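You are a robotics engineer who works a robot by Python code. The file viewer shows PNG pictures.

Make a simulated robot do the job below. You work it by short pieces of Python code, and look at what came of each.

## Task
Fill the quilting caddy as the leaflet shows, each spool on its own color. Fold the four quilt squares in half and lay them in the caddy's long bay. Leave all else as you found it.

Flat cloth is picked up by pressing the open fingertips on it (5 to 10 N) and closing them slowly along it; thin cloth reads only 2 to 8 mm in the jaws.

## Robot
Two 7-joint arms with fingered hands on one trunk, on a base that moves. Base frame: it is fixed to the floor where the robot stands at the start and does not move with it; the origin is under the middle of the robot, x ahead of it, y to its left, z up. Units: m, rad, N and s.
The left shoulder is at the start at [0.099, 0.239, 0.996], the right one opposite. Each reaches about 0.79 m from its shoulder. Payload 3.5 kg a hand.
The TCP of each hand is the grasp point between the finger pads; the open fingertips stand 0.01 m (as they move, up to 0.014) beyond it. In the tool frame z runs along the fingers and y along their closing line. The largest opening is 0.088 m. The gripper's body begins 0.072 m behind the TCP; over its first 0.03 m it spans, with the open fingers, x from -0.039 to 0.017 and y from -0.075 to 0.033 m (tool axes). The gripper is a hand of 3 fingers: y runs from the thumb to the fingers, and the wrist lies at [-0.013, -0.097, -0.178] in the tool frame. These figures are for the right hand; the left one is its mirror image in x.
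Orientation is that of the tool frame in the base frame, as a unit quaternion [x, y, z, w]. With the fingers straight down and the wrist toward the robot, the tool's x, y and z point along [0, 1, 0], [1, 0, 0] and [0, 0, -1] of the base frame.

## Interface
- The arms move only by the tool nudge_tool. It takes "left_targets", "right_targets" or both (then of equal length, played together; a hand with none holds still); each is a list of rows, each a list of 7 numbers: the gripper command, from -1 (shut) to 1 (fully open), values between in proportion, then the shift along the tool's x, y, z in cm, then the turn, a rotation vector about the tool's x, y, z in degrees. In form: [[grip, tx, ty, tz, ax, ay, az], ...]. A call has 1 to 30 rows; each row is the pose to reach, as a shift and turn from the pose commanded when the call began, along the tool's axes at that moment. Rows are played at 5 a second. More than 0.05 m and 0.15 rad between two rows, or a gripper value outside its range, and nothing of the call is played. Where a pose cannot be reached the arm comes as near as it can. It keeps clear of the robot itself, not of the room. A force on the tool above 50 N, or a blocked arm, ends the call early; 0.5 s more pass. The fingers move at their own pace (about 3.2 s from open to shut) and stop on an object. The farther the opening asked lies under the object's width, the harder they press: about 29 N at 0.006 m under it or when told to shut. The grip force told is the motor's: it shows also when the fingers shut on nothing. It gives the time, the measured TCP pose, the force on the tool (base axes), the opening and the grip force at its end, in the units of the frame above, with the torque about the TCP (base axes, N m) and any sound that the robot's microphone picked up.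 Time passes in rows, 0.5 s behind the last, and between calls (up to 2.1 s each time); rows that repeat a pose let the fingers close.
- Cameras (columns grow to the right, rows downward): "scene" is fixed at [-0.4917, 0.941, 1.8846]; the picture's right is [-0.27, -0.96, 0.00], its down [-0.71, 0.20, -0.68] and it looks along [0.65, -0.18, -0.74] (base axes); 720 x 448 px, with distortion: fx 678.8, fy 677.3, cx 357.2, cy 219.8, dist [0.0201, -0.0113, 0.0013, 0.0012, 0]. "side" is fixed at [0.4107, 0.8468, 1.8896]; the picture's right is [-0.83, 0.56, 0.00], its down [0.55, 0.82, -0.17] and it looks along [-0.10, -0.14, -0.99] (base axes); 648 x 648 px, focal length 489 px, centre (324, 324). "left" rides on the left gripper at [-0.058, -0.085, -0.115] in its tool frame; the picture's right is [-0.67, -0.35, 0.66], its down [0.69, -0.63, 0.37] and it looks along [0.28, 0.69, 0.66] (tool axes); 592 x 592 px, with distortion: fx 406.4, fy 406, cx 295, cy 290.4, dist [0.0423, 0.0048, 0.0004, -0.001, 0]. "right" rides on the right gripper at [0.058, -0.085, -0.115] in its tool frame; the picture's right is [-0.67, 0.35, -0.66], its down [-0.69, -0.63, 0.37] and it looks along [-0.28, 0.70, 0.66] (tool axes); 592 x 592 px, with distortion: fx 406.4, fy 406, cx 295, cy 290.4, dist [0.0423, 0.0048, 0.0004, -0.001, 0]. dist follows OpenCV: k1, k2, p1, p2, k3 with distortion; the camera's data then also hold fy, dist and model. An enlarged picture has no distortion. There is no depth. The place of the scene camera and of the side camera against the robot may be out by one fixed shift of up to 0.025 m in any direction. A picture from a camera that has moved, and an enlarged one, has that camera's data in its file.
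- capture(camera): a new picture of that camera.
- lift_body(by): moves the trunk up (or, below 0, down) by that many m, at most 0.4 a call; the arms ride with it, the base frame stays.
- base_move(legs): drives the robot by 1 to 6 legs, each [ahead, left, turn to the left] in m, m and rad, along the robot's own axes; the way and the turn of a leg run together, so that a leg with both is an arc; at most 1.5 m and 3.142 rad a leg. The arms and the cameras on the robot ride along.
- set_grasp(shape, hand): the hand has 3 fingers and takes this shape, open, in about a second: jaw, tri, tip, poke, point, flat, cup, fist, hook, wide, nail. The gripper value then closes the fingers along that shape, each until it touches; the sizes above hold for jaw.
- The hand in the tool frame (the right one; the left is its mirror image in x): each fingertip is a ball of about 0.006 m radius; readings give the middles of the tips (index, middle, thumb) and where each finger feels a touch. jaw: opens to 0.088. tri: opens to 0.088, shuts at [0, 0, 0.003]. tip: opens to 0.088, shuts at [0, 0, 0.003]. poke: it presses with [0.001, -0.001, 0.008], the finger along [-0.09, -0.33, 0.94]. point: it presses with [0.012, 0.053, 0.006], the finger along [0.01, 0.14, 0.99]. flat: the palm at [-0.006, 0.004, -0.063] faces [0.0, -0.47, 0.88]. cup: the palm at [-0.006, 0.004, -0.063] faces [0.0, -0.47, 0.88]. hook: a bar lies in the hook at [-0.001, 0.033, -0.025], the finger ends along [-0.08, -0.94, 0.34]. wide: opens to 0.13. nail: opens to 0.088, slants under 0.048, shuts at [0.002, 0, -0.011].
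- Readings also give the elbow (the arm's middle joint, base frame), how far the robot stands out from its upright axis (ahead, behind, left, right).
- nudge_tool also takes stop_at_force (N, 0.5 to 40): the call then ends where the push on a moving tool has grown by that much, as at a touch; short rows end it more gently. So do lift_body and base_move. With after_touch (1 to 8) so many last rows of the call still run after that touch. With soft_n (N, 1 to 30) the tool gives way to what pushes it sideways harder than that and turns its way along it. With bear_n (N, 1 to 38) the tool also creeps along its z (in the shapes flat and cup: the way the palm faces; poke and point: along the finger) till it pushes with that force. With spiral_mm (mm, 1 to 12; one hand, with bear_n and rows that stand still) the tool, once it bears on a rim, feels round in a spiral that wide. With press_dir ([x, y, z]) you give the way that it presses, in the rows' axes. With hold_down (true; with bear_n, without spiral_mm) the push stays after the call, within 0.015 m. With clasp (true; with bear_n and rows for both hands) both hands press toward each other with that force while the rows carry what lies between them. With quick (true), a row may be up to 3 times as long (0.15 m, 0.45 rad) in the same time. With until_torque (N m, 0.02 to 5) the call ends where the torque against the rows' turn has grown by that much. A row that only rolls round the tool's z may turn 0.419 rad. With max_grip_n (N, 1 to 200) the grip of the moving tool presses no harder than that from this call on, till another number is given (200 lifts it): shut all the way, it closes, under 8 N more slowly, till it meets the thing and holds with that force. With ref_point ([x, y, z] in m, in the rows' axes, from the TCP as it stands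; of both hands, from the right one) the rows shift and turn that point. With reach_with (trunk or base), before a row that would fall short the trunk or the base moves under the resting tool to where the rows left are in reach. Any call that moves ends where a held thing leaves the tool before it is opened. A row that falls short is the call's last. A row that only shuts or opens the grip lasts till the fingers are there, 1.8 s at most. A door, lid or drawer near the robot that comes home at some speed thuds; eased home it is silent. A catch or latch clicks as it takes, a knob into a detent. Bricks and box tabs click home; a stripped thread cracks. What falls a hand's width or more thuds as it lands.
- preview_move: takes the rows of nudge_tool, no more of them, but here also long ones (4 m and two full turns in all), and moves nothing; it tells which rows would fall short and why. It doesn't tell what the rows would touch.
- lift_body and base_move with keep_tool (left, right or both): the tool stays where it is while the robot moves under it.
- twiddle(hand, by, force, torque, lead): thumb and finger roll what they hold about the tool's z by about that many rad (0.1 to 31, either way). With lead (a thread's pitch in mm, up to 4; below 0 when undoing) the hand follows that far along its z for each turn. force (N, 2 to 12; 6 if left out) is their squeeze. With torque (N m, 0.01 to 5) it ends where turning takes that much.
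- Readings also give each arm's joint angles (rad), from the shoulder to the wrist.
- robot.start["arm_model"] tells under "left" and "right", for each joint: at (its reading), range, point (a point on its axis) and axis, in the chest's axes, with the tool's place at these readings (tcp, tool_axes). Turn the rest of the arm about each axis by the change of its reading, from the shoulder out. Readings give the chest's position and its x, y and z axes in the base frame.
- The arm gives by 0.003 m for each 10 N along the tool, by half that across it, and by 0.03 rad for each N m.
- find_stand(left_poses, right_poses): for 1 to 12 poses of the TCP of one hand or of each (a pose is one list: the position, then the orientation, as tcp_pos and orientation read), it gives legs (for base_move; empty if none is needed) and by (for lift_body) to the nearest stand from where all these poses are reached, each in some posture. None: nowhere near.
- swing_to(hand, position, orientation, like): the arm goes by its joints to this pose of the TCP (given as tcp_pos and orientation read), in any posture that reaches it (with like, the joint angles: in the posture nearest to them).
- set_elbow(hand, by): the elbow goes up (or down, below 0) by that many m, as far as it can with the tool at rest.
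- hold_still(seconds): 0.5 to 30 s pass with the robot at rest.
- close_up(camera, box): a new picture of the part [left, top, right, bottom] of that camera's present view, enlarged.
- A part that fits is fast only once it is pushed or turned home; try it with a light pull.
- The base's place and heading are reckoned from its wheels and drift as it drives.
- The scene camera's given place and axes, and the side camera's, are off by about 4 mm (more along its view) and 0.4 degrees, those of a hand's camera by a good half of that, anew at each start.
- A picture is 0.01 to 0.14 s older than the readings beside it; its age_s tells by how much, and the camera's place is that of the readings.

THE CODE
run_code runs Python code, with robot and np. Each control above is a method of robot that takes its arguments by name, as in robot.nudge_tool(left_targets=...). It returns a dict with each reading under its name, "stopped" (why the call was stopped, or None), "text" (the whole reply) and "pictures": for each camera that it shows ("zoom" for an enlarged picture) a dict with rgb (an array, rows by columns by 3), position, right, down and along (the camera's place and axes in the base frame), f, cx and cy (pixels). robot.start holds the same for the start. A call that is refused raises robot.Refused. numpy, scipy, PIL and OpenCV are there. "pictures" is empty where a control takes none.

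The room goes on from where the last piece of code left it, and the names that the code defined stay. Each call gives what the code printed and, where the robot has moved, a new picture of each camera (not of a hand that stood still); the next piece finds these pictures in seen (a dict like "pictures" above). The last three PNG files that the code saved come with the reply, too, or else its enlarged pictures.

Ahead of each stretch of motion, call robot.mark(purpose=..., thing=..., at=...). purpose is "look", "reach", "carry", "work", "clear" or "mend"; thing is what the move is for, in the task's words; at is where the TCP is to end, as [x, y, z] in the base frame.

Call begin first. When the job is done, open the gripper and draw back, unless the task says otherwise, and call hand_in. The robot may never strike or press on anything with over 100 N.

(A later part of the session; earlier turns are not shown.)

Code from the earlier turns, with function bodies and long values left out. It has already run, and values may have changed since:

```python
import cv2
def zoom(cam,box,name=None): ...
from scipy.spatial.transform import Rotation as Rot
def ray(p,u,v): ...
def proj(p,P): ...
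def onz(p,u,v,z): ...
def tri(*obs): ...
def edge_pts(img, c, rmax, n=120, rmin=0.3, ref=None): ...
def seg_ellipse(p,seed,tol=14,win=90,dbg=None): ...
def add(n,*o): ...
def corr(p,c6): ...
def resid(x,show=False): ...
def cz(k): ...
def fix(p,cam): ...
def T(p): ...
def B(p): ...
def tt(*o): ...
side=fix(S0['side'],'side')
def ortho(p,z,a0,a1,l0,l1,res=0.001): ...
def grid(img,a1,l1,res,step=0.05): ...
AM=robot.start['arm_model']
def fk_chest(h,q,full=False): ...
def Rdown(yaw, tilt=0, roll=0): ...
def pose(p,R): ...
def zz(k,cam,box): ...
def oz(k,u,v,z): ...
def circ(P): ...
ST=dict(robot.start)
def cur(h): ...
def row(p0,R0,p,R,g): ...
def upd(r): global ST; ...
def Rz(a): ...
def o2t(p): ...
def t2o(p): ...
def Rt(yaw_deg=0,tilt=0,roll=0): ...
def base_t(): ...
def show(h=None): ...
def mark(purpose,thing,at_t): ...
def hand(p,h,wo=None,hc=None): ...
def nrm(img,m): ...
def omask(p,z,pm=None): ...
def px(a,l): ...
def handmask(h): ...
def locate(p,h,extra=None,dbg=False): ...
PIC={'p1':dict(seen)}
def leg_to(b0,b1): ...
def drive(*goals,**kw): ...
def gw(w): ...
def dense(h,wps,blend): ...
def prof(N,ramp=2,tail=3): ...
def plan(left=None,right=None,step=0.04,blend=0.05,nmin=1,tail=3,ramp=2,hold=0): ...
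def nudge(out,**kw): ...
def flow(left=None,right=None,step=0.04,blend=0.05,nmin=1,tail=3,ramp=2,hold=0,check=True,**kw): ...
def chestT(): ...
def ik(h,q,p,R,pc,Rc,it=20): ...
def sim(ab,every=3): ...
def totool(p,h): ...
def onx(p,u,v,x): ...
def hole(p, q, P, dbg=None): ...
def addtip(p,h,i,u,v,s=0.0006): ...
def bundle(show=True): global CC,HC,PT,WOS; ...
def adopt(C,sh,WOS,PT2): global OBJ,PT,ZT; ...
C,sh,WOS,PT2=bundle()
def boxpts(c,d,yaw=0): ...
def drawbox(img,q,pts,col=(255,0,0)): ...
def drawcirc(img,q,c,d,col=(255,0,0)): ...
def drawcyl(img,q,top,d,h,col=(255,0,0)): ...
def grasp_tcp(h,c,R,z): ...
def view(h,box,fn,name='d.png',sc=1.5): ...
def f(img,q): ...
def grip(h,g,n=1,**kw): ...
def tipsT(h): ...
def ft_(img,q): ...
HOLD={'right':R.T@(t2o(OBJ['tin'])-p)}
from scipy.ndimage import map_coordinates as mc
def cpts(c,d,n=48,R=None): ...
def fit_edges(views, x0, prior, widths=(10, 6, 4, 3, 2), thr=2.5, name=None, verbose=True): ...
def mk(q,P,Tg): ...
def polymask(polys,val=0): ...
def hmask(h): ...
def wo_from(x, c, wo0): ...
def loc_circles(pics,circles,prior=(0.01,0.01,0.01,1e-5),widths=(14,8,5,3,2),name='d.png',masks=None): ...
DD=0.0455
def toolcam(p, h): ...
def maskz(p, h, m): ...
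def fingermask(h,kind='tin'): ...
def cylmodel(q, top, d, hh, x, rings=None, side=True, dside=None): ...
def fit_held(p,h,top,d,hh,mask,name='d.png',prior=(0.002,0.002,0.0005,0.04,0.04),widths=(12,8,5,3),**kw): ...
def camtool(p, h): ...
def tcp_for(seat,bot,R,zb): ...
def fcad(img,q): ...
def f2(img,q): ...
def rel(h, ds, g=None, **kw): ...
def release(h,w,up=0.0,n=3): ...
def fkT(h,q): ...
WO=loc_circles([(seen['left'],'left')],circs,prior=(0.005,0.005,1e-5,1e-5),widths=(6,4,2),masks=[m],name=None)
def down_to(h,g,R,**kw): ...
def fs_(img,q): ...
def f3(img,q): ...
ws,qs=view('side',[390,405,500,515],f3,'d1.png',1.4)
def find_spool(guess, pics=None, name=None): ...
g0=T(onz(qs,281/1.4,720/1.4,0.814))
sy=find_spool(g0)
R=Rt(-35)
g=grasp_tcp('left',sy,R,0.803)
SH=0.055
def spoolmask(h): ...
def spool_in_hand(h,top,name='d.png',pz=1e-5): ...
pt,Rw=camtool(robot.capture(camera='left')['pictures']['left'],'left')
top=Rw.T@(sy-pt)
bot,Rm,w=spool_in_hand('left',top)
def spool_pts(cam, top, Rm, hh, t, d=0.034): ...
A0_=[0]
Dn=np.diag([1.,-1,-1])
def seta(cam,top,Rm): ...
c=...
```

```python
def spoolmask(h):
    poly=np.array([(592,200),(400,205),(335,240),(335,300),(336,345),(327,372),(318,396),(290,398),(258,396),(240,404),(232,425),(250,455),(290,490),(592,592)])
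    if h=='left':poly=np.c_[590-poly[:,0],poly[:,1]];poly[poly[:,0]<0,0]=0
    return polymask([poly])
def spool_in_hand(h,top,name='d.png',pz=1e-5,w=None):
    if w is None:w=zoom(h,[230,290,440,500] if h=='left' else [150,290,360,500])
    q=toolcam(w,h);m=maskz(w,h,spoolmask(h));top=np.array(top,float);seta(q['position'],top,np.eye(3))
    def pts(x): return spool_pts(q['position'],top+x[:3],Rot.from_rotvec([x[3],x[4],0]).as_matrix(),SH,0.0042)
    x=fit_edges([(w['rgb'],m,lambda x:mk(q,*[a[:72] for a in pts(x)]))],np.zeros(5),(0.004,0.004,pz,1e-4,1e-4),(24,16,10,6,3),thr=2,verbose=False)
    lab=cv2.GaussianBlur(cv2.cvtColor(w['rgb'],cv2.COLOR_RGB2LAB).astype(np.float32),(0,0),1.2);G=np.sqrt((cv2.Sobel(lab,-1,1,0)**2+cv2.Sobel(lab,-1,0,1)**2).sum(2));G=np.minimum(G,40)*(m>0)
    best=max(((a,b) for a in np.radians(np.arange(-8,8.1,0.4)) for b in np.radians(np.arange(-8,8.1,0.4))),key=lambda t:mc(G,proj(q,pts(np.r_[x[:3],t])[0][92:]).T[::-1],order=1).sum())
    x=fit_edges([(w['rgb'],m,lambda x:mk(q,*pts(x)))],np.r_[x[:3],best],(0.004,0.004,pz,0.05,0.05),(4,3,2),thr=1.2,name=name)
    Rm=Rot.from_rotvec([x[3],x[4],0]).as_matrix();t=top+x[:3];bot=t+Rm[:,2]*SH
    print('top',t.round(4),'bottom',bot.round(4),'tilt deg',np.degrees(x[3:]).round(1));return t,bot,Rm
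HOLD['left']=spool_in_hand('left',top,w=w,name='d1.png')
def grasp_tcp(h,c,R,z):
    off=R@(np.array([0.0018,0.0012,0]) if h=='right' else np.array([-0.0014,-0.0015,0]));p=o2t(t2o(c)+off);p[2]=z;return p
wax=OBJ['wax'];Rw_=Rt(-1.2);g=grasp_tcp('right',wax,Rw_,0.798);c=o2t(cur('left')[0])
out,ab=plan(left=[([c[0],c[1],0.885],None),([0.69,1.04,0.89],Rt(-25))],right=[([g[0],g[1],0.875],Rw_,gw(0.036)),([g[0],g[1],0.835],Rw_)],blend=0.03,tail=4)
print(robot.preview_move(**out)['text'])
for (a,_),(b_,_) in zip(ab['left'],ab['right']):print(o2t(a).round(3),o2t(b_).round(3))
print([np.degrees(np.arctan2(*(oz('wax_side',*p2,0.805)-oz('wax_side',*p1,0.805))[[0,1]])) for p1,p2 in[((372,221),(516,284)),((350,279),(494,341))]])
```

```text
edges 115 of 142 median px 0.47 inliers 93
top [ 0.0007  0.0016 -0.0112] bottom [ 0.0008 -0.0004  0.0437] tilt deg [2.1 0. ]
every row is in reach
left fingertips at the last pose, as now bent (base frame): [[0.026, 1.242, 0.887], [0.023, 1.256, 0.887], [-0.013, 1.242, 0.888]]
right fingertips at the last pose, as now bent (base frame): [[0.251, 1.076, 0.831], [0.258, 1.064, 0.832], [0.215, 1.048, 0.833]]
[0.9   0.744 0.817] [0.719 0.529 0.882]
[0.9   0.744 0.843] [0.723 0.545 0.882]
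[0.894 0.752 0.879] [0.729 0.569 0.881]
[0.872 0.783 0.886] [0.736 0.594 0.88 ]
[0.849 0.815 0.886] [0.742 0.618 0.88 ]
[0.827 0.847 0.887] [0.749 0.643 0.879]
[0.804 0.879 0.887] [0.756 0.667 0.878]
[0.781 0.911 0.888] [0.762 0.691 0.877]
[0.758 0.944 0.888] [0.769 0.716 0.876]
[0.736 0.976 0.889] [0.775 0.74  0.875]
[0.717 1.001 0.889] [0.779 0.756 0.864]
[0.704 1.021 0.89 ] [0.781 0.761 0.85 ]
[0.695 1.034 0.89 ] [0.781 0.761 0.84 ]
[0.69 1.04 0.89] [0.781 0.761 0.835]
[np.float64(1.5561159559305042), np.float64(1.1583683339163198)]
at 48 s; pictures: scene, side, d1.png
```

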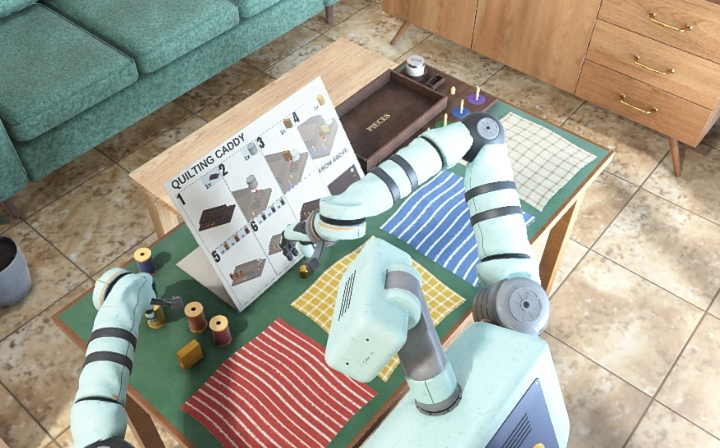

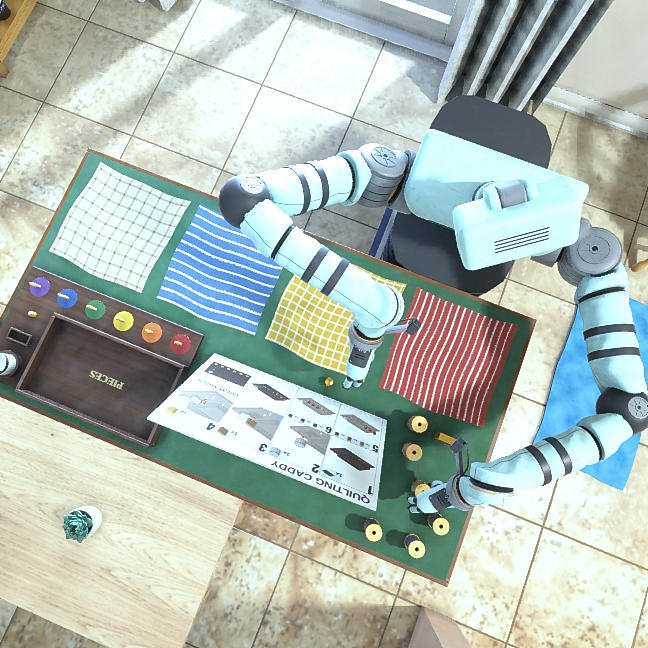

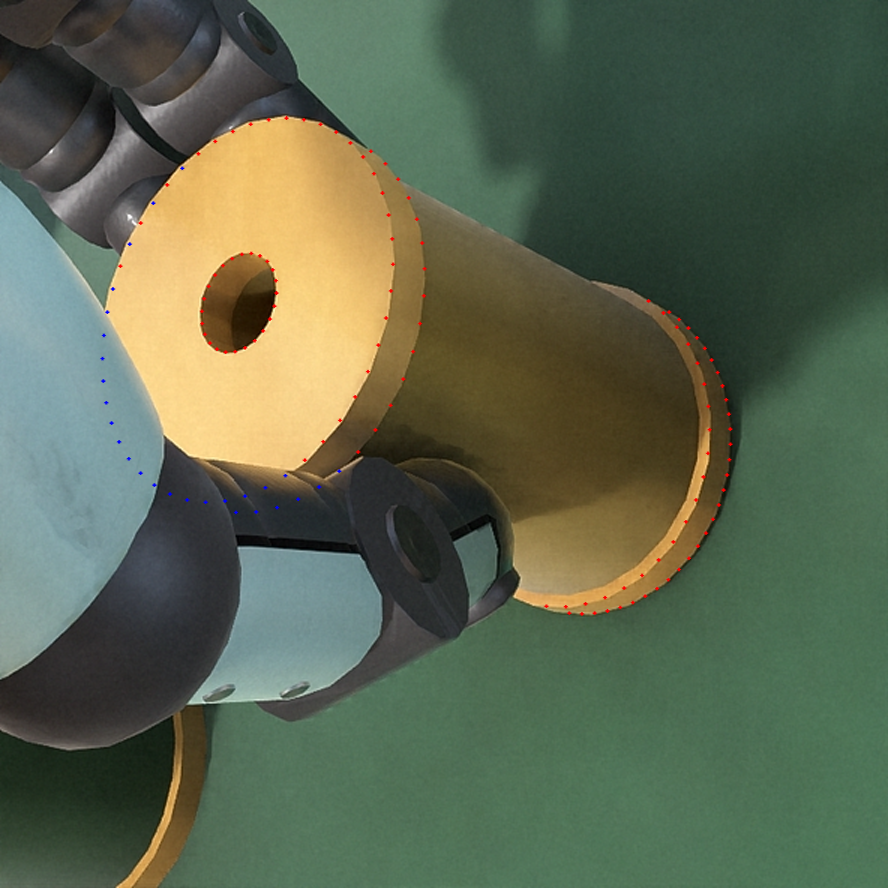

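```python
mark('reach','wax block',g)
r=nudge(out);show()
def waxedges(top,Rm,dims=(0.016,0.042,0.046),r=0.0006):
    pass
def fw(img,q):
    for c in('orange','red'):drawcyl(img,q,OBJ['sp_'+c],0.034,SH)
    drawbox(img,q,boxpts(OBJ['wax'],(0.016,0.042,0.046),np.radians(-1.2)))
w,q=view('right',[110,260,390,560],fw)
```

```text
{'left_touch': [[-0.0039, 0.0146, 0.0024], [0.0072, 0.0129, 0.0027], [-0.0006, -0.0174, 0.0022]]}
t 52.2 stopped None base [0.1729 0.6352] 0.68 chest [0.279 0.637 0.939]
left [0.6902 1.0401 0.8898] yaw -25.0 zaxis [-0.    -0.006 -1.   ] w 0.0261 gf 11.7 F [-2.9 -0.6  0. ] elbow [0.325 1.154 1.036] q [ 1.82  2.12 -1.2   1.97  2.37 -1.19  0.18]
right [0.781  0.7622 0.8353] yaw -1.3 zaxis [-0.001  0.002 -1.   ] w 0.0355 gf 0.0 F [3.5 2.  0.9] elbow [0.61  0.475 1.064] q [ 2.44  0.4  -1.65  1.39 -2.21  1.57 -2.01]
at 52 s; pictures: scene, right, left, side, d.png
```

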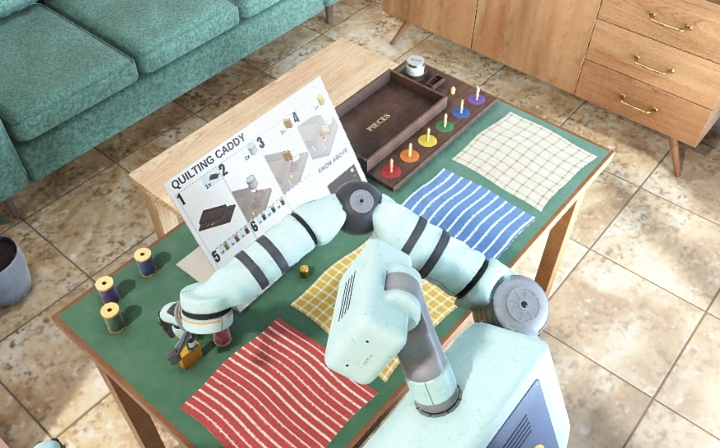

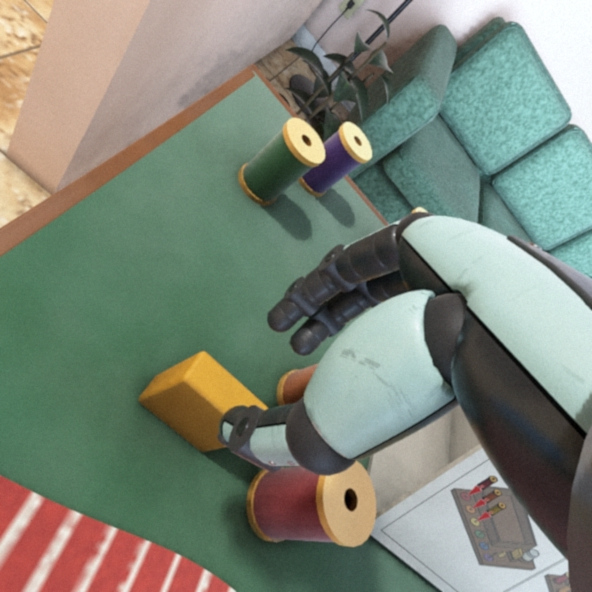

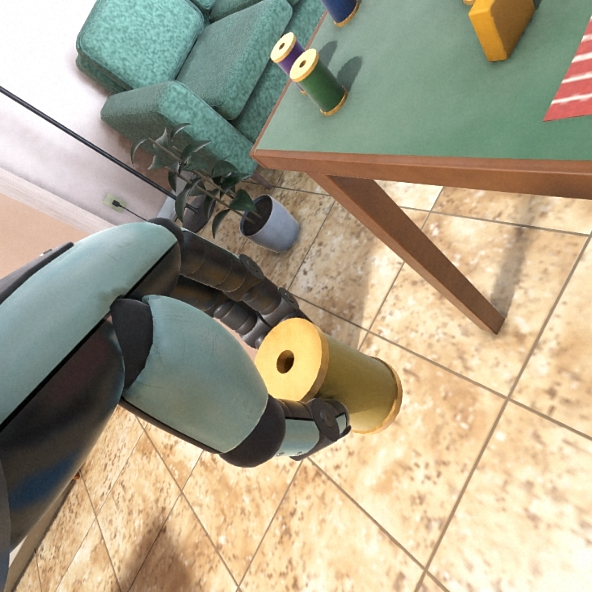

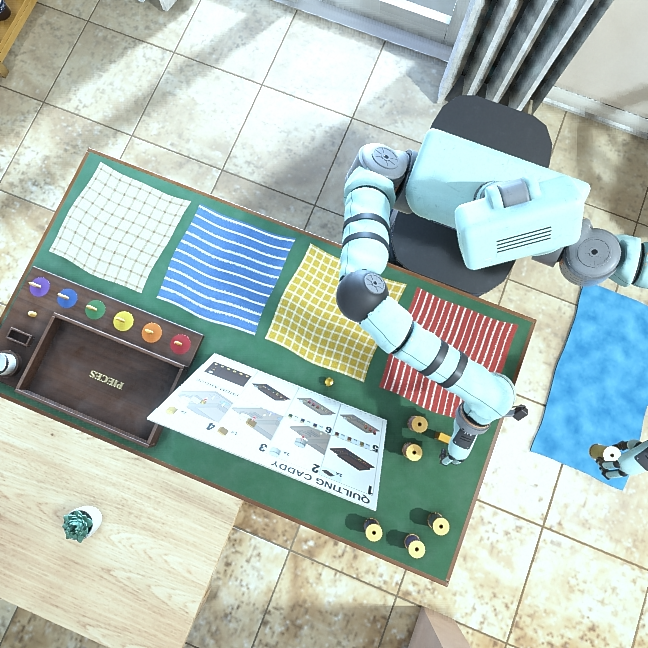

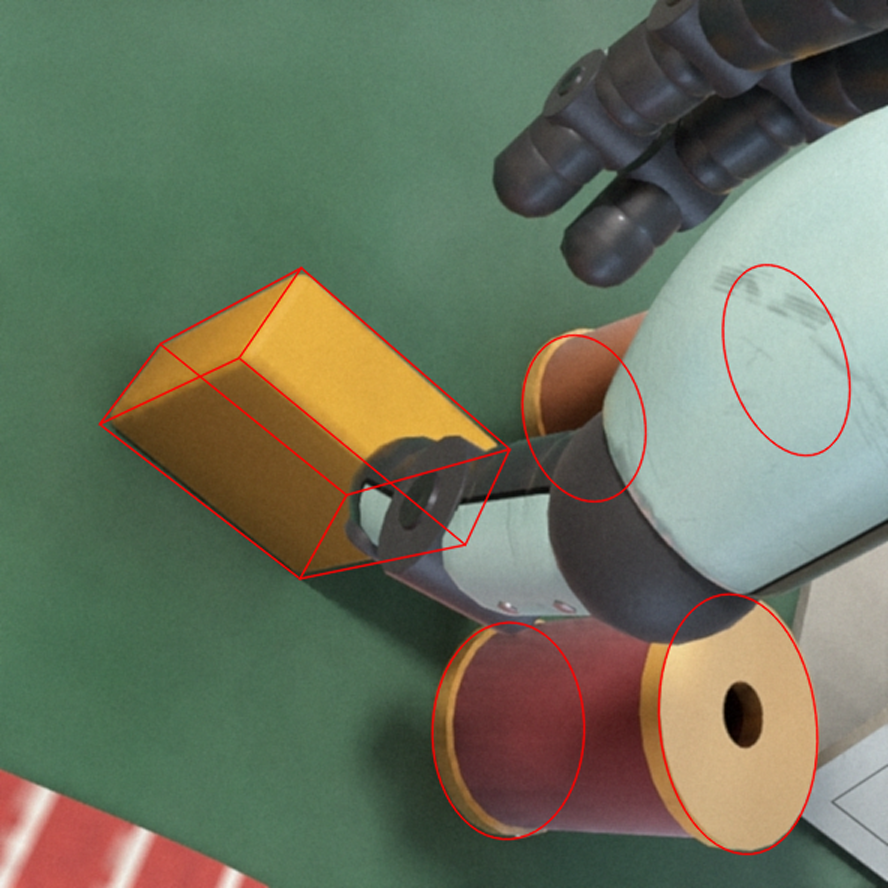

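```python
PIC['p10']=dict(seen)
WO=loc_circles([(seen['right'],'right')],[(OBJ['sp_'+c],d) for c in('red',) for d in(0.034,0.0088)],prior=(0.005,0.005,1e-5,1e-5),widths=(5,3,2),masks=[polymask([[(290,400),(360,400),(360,472),(290,472)]])],name=None)
Rw_=Rt(-1.2);g=grasp_tcp('right',wax,Rw_,0.798)
r=flow(right=[(g,Rw_)],step=0.012,tail=2,ramp=1);print(g)
w,q=view('right',[150,280,370,500],fw)
```

```text
edges 83 of 96 median px 0.27 inliers 82
at [0.772 0.689] dA dL mm [-0.6 -0.1] dth deg -0.00 dz mm 0.0
{'left_touch': [[-0.0041, 0.0154, 0.0033], [0.0081, 0.013, 0.0028], [-0.0012, -0.0169, 0.0018]]}
rows 5
t 53.6 stopped None base [0.1723 0.6351] 0.68 chest [0.278 0.637 0.939]
right [0.7809 0.7608 0.7977] yaw -1.3 zaxis [-0.001  0.002 -1.   ] w 0.0355 gf 0.1 F [2.1 1.1 0.9] elbow [0.615 0.475 1.045] q [ 2.39  0.39 -1.68  1.41 -2.26  1.52 -1.93]
[0.7806 0.7609 0.798 ]
at 54 s; pictures: scene, right, side, d.png
```

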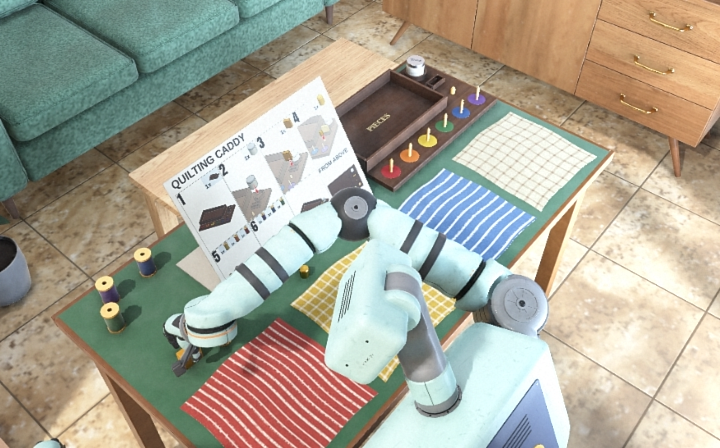

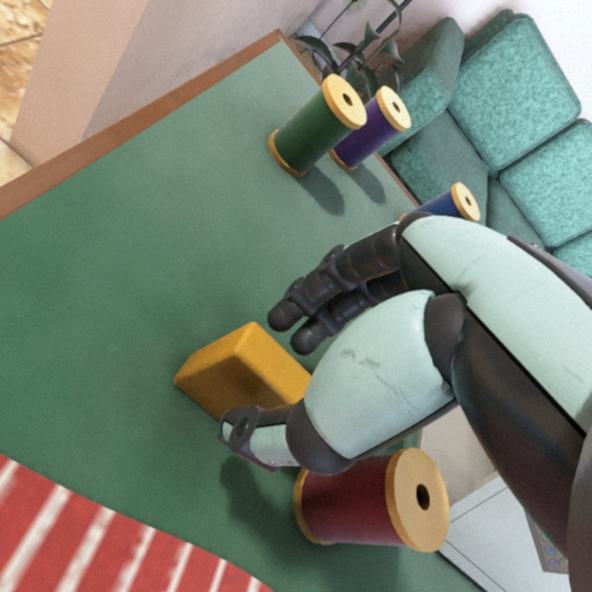

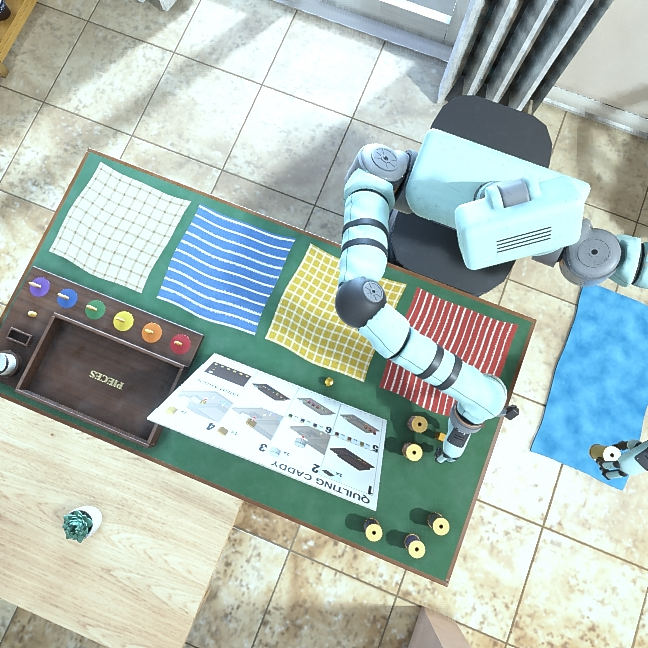

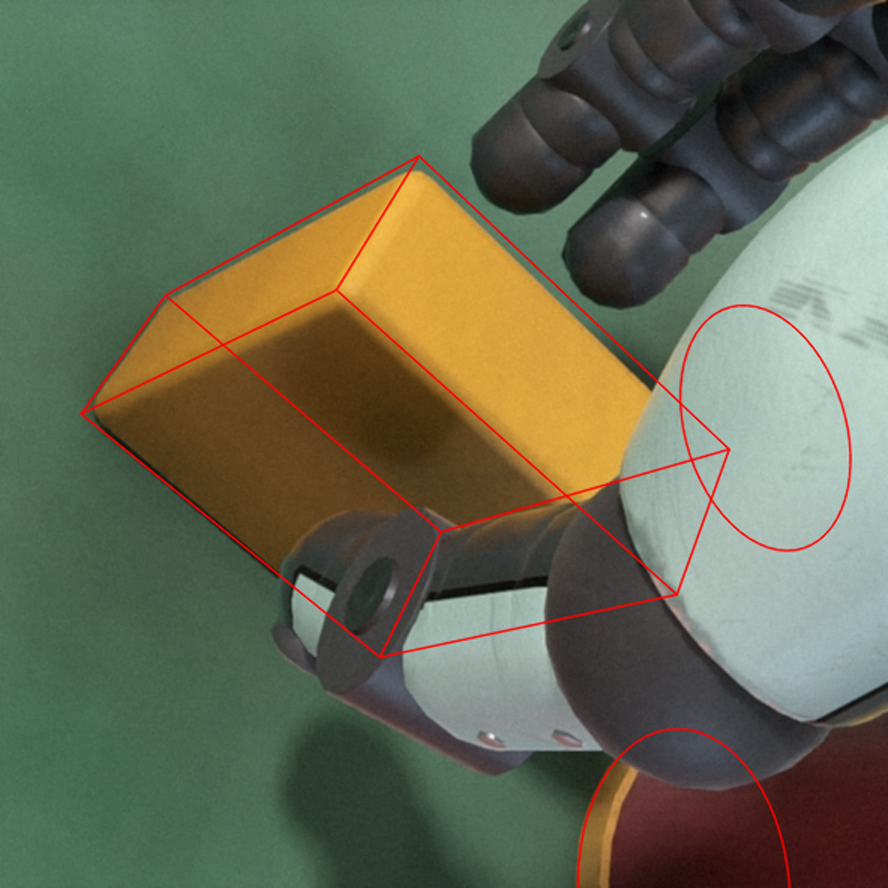

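```python
PIC['wax_pre']=w;pt,Rw=camtool(w,'right');waxtop0=Rw.T@(wax-pt);Rwax0=Rw.T@Rz(np.radians(-1.3));print(waxtop0)
r=grip('right',-1,max_grip_n=12)
w,q=view('right',[150,280,370,500],fw);PIC['wax_grip']=w
```

```text
[-0.0026 -0.002  -0.0078]
{'left_mean force': [-2.37, -1.57, 0.1], 'left_touch': [[-0.0041, 0.0154, 0.0027], [0.0088, 0.0137, 0.0031], [-0.0007, -0.0178, 0.0025]], 'right_mean force': [1.26, 2.1, 1.01], 'right_touch': [[0.0053, 0.0072, 0.0028], [-0.0091, 0.0075, 0.0027], [-0.0001, -0.0097, 0.0034]]}
t 55.3 stopped None base [0.1723 0.6351] 0.68 chest [0.278 0.637 0.939]
right [0.7808 0.7608 0.7979] yaw -1.3 zaxis [-0.001  0.002 -1.   ] w 0.0109 gf 12.1 F [2.4 0.8 0.9] elbow [0.615 0.475 1.045] q [ 2.39  0.39 -1.68  1.41 -2.26  1.52 -1.93]
[[0.0055, 0.0096, 0.0034], [-0.0089, 0.0105, 0.0035], [0.0002, -0.0131, 0.0027]]
at 55 s; pictures: scene, right, side, d.png
```

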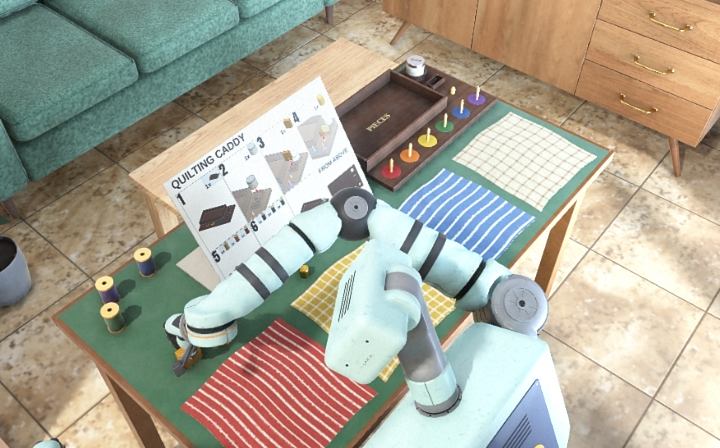

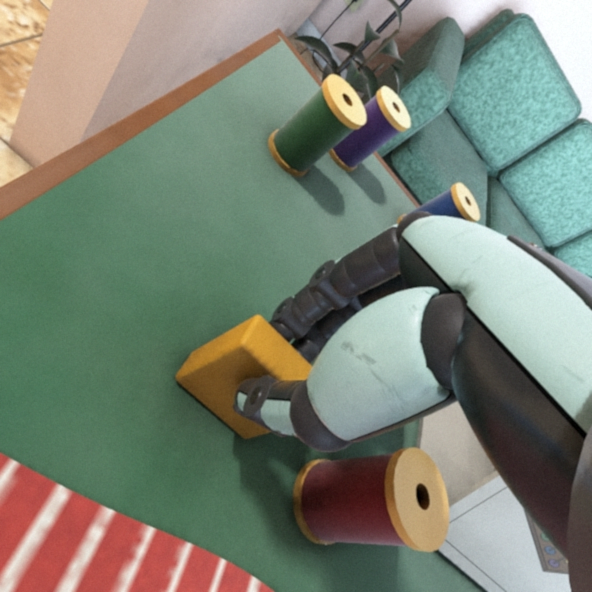

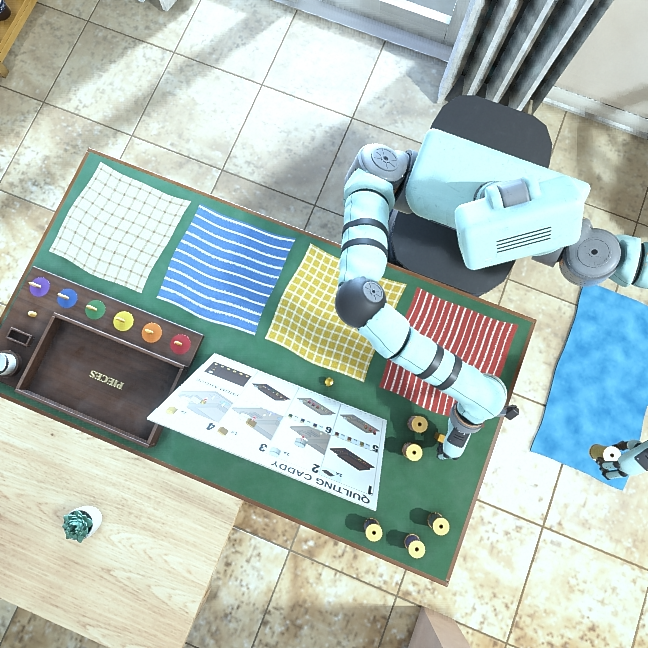

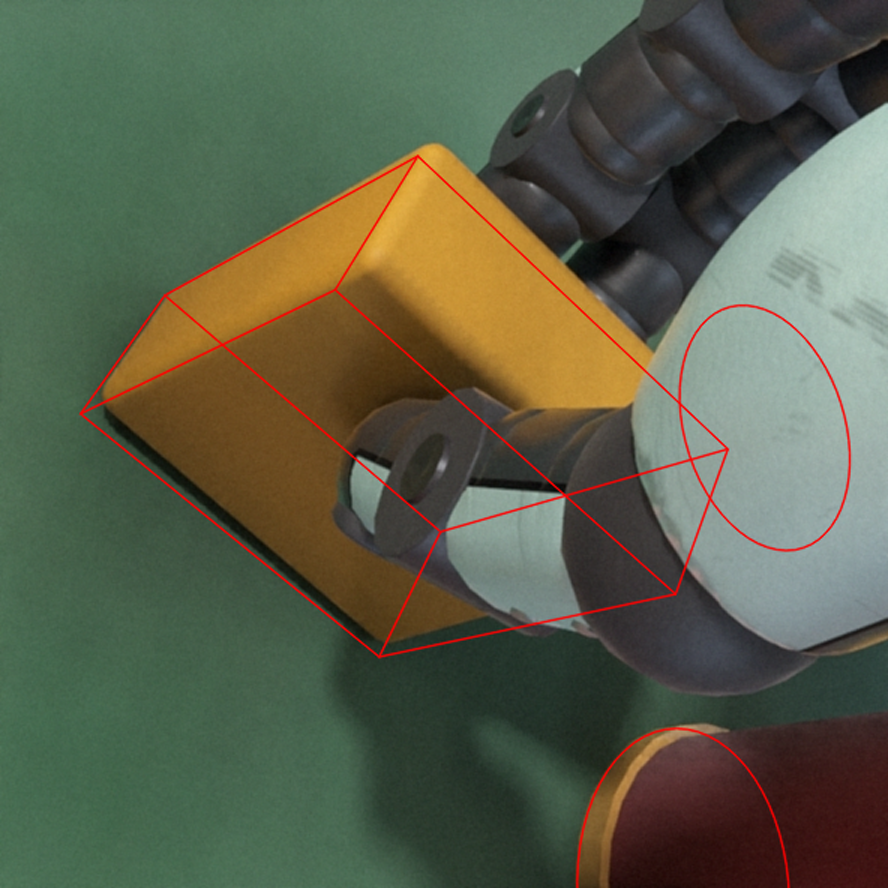

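```python
slot=OBJ['slot'];mark('carry','wax block',[slot[0],slot[1],0.814])
c=o2t(cur('right')[0])
r=flow(right=[([c[0],c[1],0.885],None),([0.72,0.46,0.885],Rt(-8))],blend=0.025)
if ST['stopped'] is None and ST['right_grip_width']>0.006:
    r=drive((0.16,0.22,15))
```

```text
{'left_touch': [[-0.0035, 0.0156, 0.0029], [0.007, 0.0137, 0.0025], [-0.0005, -0.0172, 0.002]], 'right_touch': [[0.0073, 0.007, 0.0042], [-0.0087, 0.0069, 0.003], [0.0019, -0.0093, 0.003]]}
rows 13
t 58.4 stopped None base [0.1723 0.6351] 0.68 chest [0.278 0.635 0.938]
right [0.7199 0.4596 0.8862] yaw -7.6 zaxis [ 0.003 -0.001 -1.   ] w 0.0082 gf 12.2 F [ 1.4  2.8 -1. ] elbow [0.505 0.195 1.088] q [ 2.55  1.43 -1.71  2.24 -2.22  1.63 -2.13]
t 61.4 stopped None base [0.1628 0.2138] 14.66 chest [0.263 0.242 0.938]
left [0.5651 0.7336 0.8908] yaw -11.1 zaxis [-0.001 -0.003 -1.   ] w 0.0265 gf 11.8 F [-1.6  0.3  1.1] elbow [0.184 0.758 1.033] q [ 1.87  2.12 -1.23  1.96  2.36 -1.21  0.19]
right [0.7342 0.1777 0.8858] yaw 6.3 zaxis [ 0.002  0.001 -1.   ] w 0.0082 gf 12.1 F [ 0.7  1.2 -0.8] elbow [ 0.589 -0.129  1.088] q [ 2.55  1.43 -1.71  2.24 -2.22  1.63 -2.13]
at 61 s; pictures: scene, right, left, side
```

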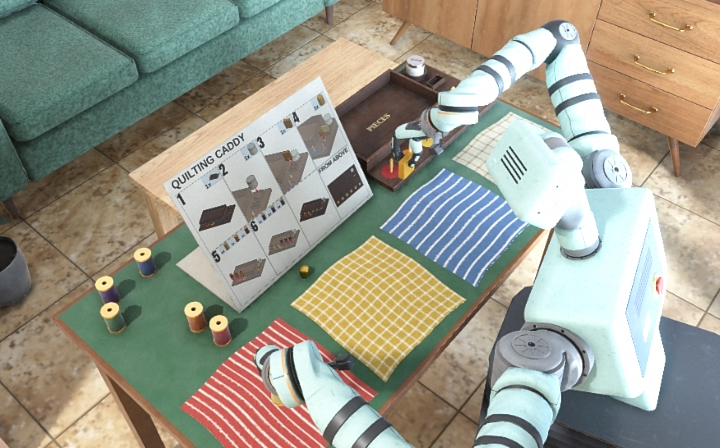

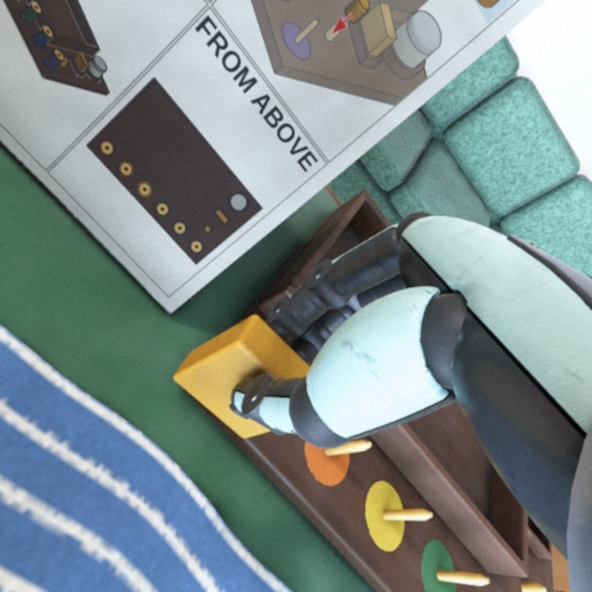

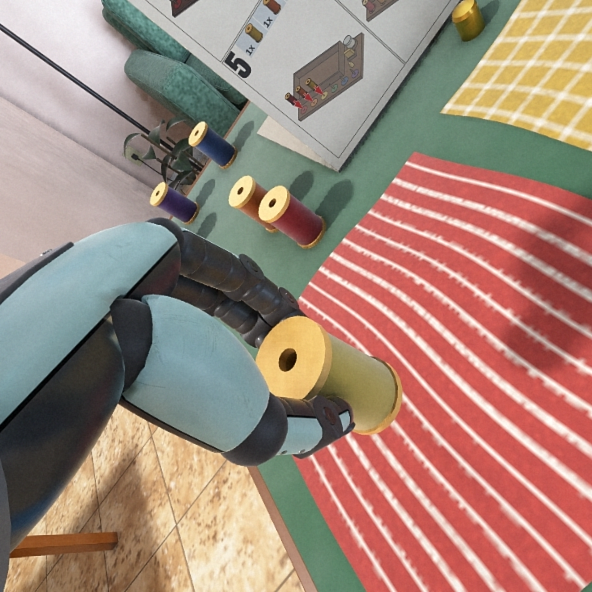

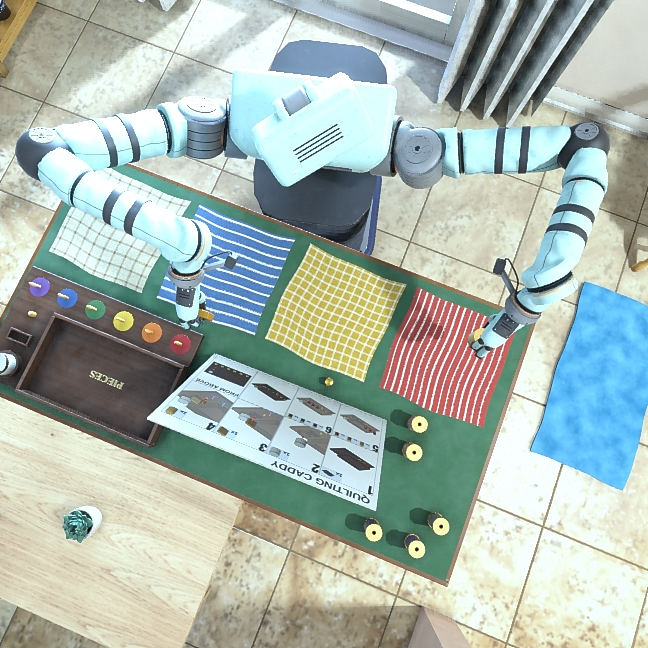

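```python
PIC['p11']=dict(seen)
_hm=handmask
def handmask(h):
    m=_hm(h);poly=np.array([(255,310),(330,310),(420,400),(340,495),(200,470),(160,380)])
    if h=='left':poly=np.c_[586-poly[:,0],poly[:,1]]
    cv2.fillPoly(m,[poly],0);return m
wl=locate(seen['left'],'left');WO=wl
wr=loc_circles([(seen['right'],'right')],[(OBJ['disc_'+c],DD) for c in('orange','yellow','green')],prior=(0.01,0.01,0.002,1e-5),masks=[polymask([[(230,300),(592,200),(592,592),(560,592),(440,420),(345,462),(230,440)]])],name=None);WO=wr
def wax_pts(cam,x,top,dims,r=0.0015):
    Rm=Rot.from_rotvec(x[3:6]).as_matrix();piv=np.array([top[0],top[1],0.003]);a,b,hh=dims[0]/2-r,dims[1]/2-r,dims[2]
    z0,z1=r,hh-r;P=[];Tg=[]
    for p1,p2,out in[((a,b,z0),(-a*0.5,b,z0),(0,1,-1)),((a,b,z0),(a,b,z1),(1,1,0)),((a,b,z1),(a,-b,z1),(1,0,1)),((a,-b,z1),(-a,-b,z1),(0,-1,1)),((-a,-b,z1),(-a,-b,z1-0.012),(-1,-1,0))]:
        p1,p2=[Rm@(np.array(p)+top-piv)+piv+x[:3] for p in(p1,p2)];t=(p2-p1)/np.linalg.norm(p2-p1);n=np.cross(t,p1-cam);n/=np.linalg.norm(n);n*=np.sign(n@(Rm@np.array(out)))
        s=np.linspace(0.06,0.94,16)[:,None];P.append(p1+s*(p2-p1)+r*n);Tg.append(np.tile(t,(16,1)))
    return np.concatenate(P),np.concatenate(Tg)
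def wax_in_hand(w,mask,dims,name='d.png',prior=(0.003,0.003,1e-5,0.05,0.05,0.05),x0=np.zeros(6)):
    q=toolcam(w,'right');top=waxtop0
    x=fit_edges([(w['rgb'],maskz(w,'right',mask),lambda x:mk(q,*wax_pts(q['position'],x,top,dims)))],x0,prior,(22,14,8,4,3),thr=3,name=name)
    Rm=Rot.from_rotvec(x[3:6]).as_matrix();piv=np.array([top[0],top[1],0.003]);bot=Rm@(top+[0,0,dims[2]]-piv)+piv+x[:3]
    print('shift',(x[:3]*1000).round(1),'rot',np.degrees(x[3:]).round(1),'bottom',bot.round(4));return bot,Rm
mpre=polymask([[(310,370),(330,300),(592,300),(592,592),(215,592),(215,415),(260,400)]]);mh=polymask([[(307,362),(330,300),(592,300),(592,592),(262,592),(268,432),(232,410),(240,380)]])
qq=toolcam(PIC['wax_pre'],'right')
x=fit_edges([(PIC['wax_pre']['rgb'],maskz(PIC['wax_pre'],'right',mpre),lambda x:mk(qq,*wax_pts(qq['position'],np.r_[x[:2],0,0,0,0],waxtop0,(0.042,0.016+x[2],0.046))))],np.zeros(3),(0.002,0.002,0.001),(10,6,3));print(x)
WD=(0.042,0.016+x[2],0.046)
wax_in_hand(PIC['wax_pre'],mpre,WD,name=None);wax_in_hand(PIC['wax_grip'],mh,WD,name='d1.png')
w=zoom('right',[150,280,370,500]);wb,wR=wax_in_hand(w,mh,WD)
```

```text
left corr 0.99 n 15850 at [0.639 0.634] shift vs WO mm [-1.3 -3.9] dth deg 0.02
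edges 95 of 144 median px 0.28 inliers 95
at [ 0.807 -0.017] dA dL mm [-0.4 -0.7] dth deg -0.08 dz mm -0.0
edges 57 of 80 median px 0.26 inliers 57
[-0.0001 -0.0005  0.0004]
edges 57 of 80 median px 0.03 inliers 57
shift [-0.1 -0.6 -0. ] rot [ 0.  -0.1  0.8] bottom [-0.0027 -0.0026  0.0382]
edges 78 of 80 median px 0.20 inliers 78
shift [-0.3  2.9 -0. ] rot [2.9 0.5 0.8] bottom [-0.0026 -0.0009  0.0382]
edges 79 of 80 median px 0.19 inliers 79
shift [0.7 2.1 0. ] rot [2.1 0.  0.8] bottom [-0.0019 -0.0013  0.0382]
at 61 s; pictures: d1.png, d.png
```

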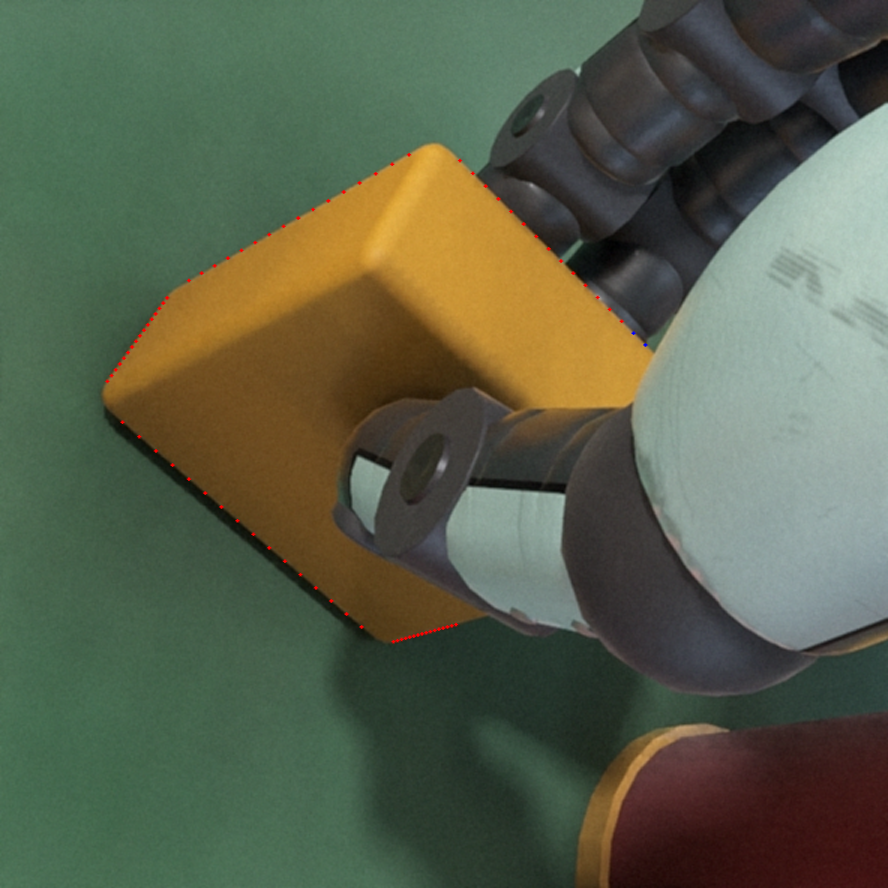

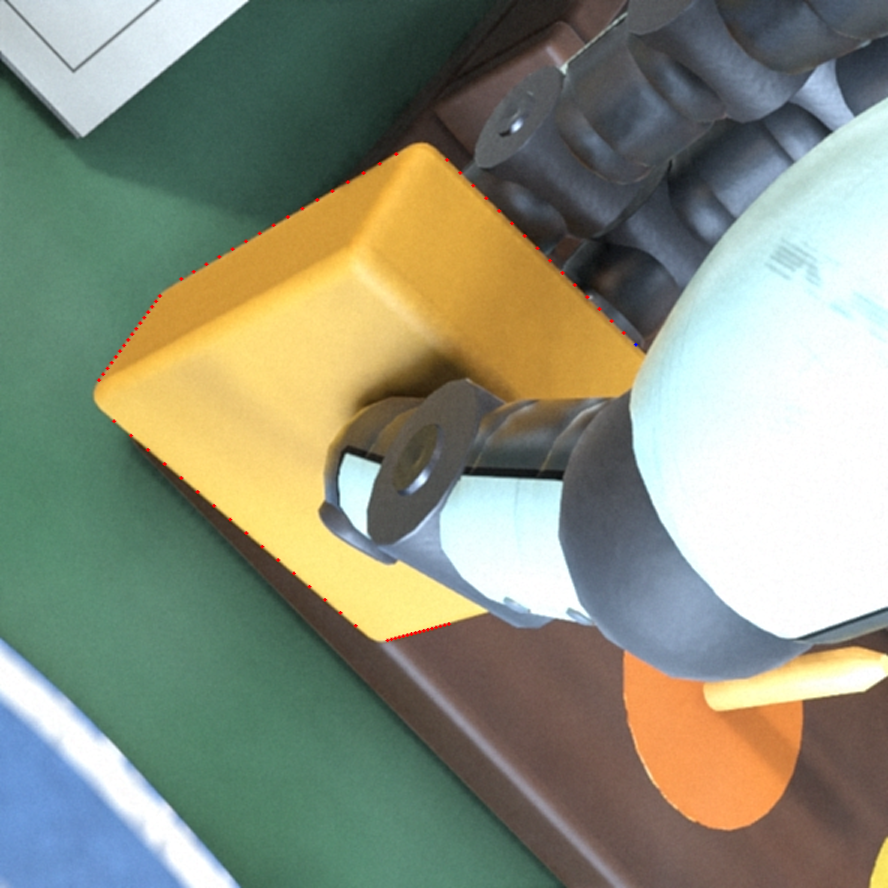

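```python
R=Rt(-0.4)@wR.T;hv=tcp_for(slot,wb,R,0.799)
out,ab=plan(right=[([0.80,0.02,0.885],None),([hv[0]-0.004,hv[1]+0.006,0.885],R),(hv,R)],blend=[0.1,0.04],tail=4);sim(ab,6)
r=flow(right=[([0.80,0.02,0.885],Rt(3)),([hv[0]-0.004,hv[1]+0.006,0.885],R),(hv,R)],blend=[0.1,0.04],tail=4);print(hv)
def fslot(img,q):
    drawbox(img,q,boxpts(slot,(0.0255,0.054,0.0136)));drawbox(img,q,boxpts(slot,(0.0175,0.0445,0.0001)),(0,255,0))
w,q=view('right',[110,300,330,520],fslot)
```

```text
right 0 [0.738 0.161 0.886] elbow [ 0.586 -0.143  1.083] q [ 2.54  1.46 -1.72  2.23 -2.22  1.61 -2.15] err 0.000
right 6 [ 0.831 -0.035  0.885] elbow [ 0.508 -0.232  1.03 ] q [ 2.46  1.89 -1.81  1.92 -2.07  1.35 -2.77] err 0.000
right 12 [ 0.925 -0.208  0.86 ] elbow [ 0.536 -0.216  1.03 ] q [ 2.37  1.78 -2.02  1.19 -1.57  1.02 -2.97] err 0.108
right 14 [ 0.928 -0.213  0.837] elbow [ 0.538 -0.216  1.023] q [ 2.24  1.78 -1.95  1.19 -1.53  0.96 -2.97] err 0.106
Traceback (most recent call last):
  File "code59", line 3, in <module>
    r=flow(right=[([0.80,0.02,0.885],Rt(3)),([hv[0]-0.004,hv[1]+0.006,0.885],R),(hv,R)],blend=[0.1,0.04],tail=4);print(hv)
  File "code23", line 53, in flow
    if 'every row is in reach' not in t: raise RuntimeError(t)
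                                         ^^^^^^^^^^^^^^^^^^^^^
RuntimeError: right hand would fall short: row 11, 12, 13, 14, 15 (row 11: joint 1, 7 at its end (1 is at the shoulder); short by 0.039 m and 0.017 rad; another posture of the arm reaches the last pose; with reach_with the robot looks for a place from which the rows are in reach)
right fingertips at the last pose, as now bent (base frame): [[0.892, 0.338, 0.834], [0.9, 0.325, 0.835], [0.875, 0.321, 0.834]]
at 61 s; pictures: scene, side
```

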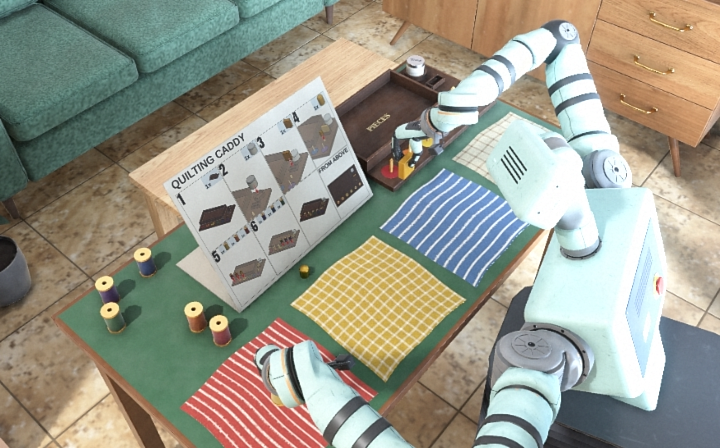

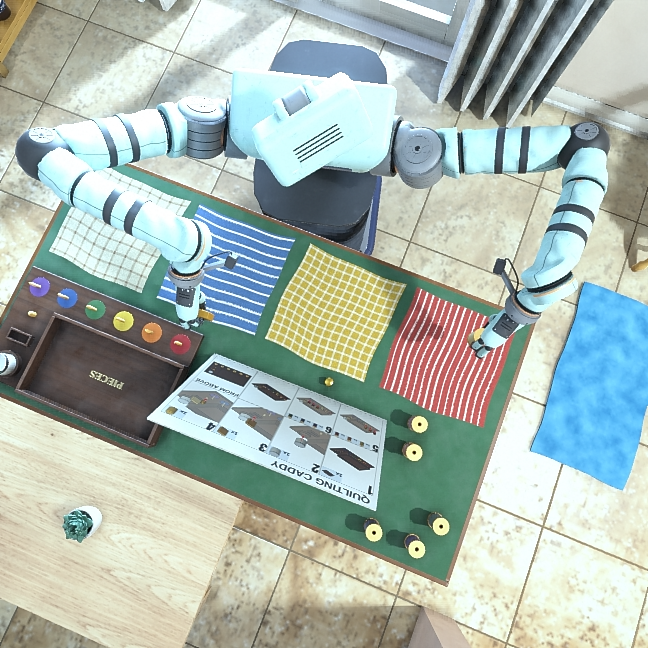

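```python
def allik(h,pt,R,n=200,seed=0):
    pc,Rc=chestT();rng=np.random.default_rng(seed);rg=np.array(AM[h]['range']);S=[]
    for i in range(n):
        q,e,pts=ik(h,rng.uniform(rg[:,0],rg[:,1]),t2o(pt),R,pc,Rc,80)
        if e<5e-4 and all(np.abs(q-s[0]).max()>0.25 for s in S):S.append((q,o2t(pts[3])))
    return sorted(S,key=lambda s:(np.sign(s[0][5]),s[1][2]))
for q,el in allik('right',hv,R):print(q.round(2),el.round(2))
print(ST['right_joint angles'])
```

```text
[ 1.22  0.96  0.67  1.18  1.12 -2.1   0.41] [ 0.62 -0.13  0.83]
[ 1.46  0.76  1.01  1.19  0.67 -2.18  0.14] [ 0.66 -0.06  0.85]
[ 1.03  1.21  0.35  1.17  1.43 -1.85  0.52] [ 0.58 -0.19  0.86]
[ 1.62  0.68  1.21  1.2   0.34 -2.11 -0.09] [ 0.67 -0.03  0.87]
[ 0.96  1.45  0.03  1.16  1.66 -1.56  0.53] [ 0.56 -0.22  0.9 ]
[ 1.79  0.63  1.41  1.2   0.01 -1.98 -0.32] [ 0.68 -0.    0.91]
[ 1.    1.6  -0.25  1.17  1.81 -1.36  0.5 ] [ 0.55 -0.23  0.94]
[ 1.94  0.62  1.59  1.2  -0.29 -1.82 -0.52] [0.68 0.01 0.94]
[ 1.23  1.73 -0.69  1.18  1.95 -1.18  0.44] [ 0.54 -0.23  0.98]
[ 2.17  0.66  1.87  1.2  -0.72 -1.54 -0.77] [0.67 0.02 1.01]
[ 1.89  1.79 -1.53  1.2   2.06 -1.02  0.37] [ 0.54 -0.22  1.01]
[-1.1   2.11  1.42  1.01  2.15 -1.    0.3 ] [ 0.54 -0.21  1.01]
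[ 2.14  1.79 -1.83  1.2   2.09 -0.97  0.35] [ 0.54 -0.22  1.02]
[ 2.46  1.76 -2.22  1.19  2.16 -0.91  0.3 ] [ 0.54 -0.21  1.03]
[-0.56  2.17  0.64  1.03  2.43 -0.86  0.18] [ 0.54 -0.19  1.04]
[ 2.68  1.71 -2.54  1.18  2.25 -0.83  0.24] [ 0.54 -0.21  1.05]
[-0.41  2.24  0.34  1.04  2.63 -0.78  0.07] [ 0.54 -0.18  1.05]
[ 2.48  0.82  2.26  1.19 -1.35 -1.1  -0.98] [ 0.65 -0.01  1.08]
[-0.37  2.54 -0.23  1.04 -2.74 -0.69 -0.46] [ 0.57 -0.12  1.09]
[ 2.68  1.01  2.54  1.18 -1.89 -0.8  -0.96] [ 0.61 -0.06  1.11]
[1.21 0.96 0.66 1.18 2.83 2.1  2.12] [ 0.62 -0.13  0.83]
[1.5  0.73 1.06 1.2  2.21 2.17 1.71] [ 0.66 -0.05  0.85]
[ 1.02  1.23  0.32  1.17 -2.83  1.82  2.52] [ 0.58 -0.19  0.86]
[1.71 0.65 1.32 1.2  1.93 2.05 1.56] [ 0.68 -0.01  0.89]
[ 0.96  1.44  0.05  1.16 -2.42  1.57  2.74] [ 0.56 -0.22  0.9 ]
[ 1.02  1.63 -0.31  1.17 -2.05  1.33  2.88] [ 0.54 -0.23  0.95]
[ 1.33  1.75 -0.84  1.19 -1.79  1.14  2.95] [ 0.54 -0.23  0.98]
[ 1.64  1.78 -1.23  1.2  -1.68  1.06  2.96] [ 0.54 -0.22  1.  ]
[ 1.87  1.79 -1.51  1.2  -1.63  1.02  2.97] [ 0.54 -0.22  1.01]
[-1.12  2.11  1.44  1.01 -1.54  1.    2.91] [ 0.54 -0.21  1.01]
[ 2.2   1.78 -1.9   1.2  -1.55  0.96  2.97] [ 0.54 -0.22  1.02]
[2.26 0.69 1.98 1.2  1.43 1.42 1.48] [0.67 0.02 1.03]
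[ 2.68  1.71 -2.54  1.18 -1.33  0.83  2.94] [ 0.54 -0.21  1.05]
[-0.41  2.24  0.34  1.04 -0.92  0.78  2.8 ] [ 0.54 -0.18  1.05]
[2.45 0.79 2.21 1.19 1.24 1.16 1.54] [ 0.65 -0.01  1.07]
[-0.36  2.53 -0.22  1.04  0.02  0.69  2.34] [ 0.57 -0.12  1.09]
[2.68 1.01 2.54 1.18 0.83 0.8  1.76] [ 0.61 -0.06  1.11]
[2.548, 1.431, -1.714, 2.239, -2.224, 1.63, -2.128]
at 61 s; pictures: none, as the robot has not moved
```

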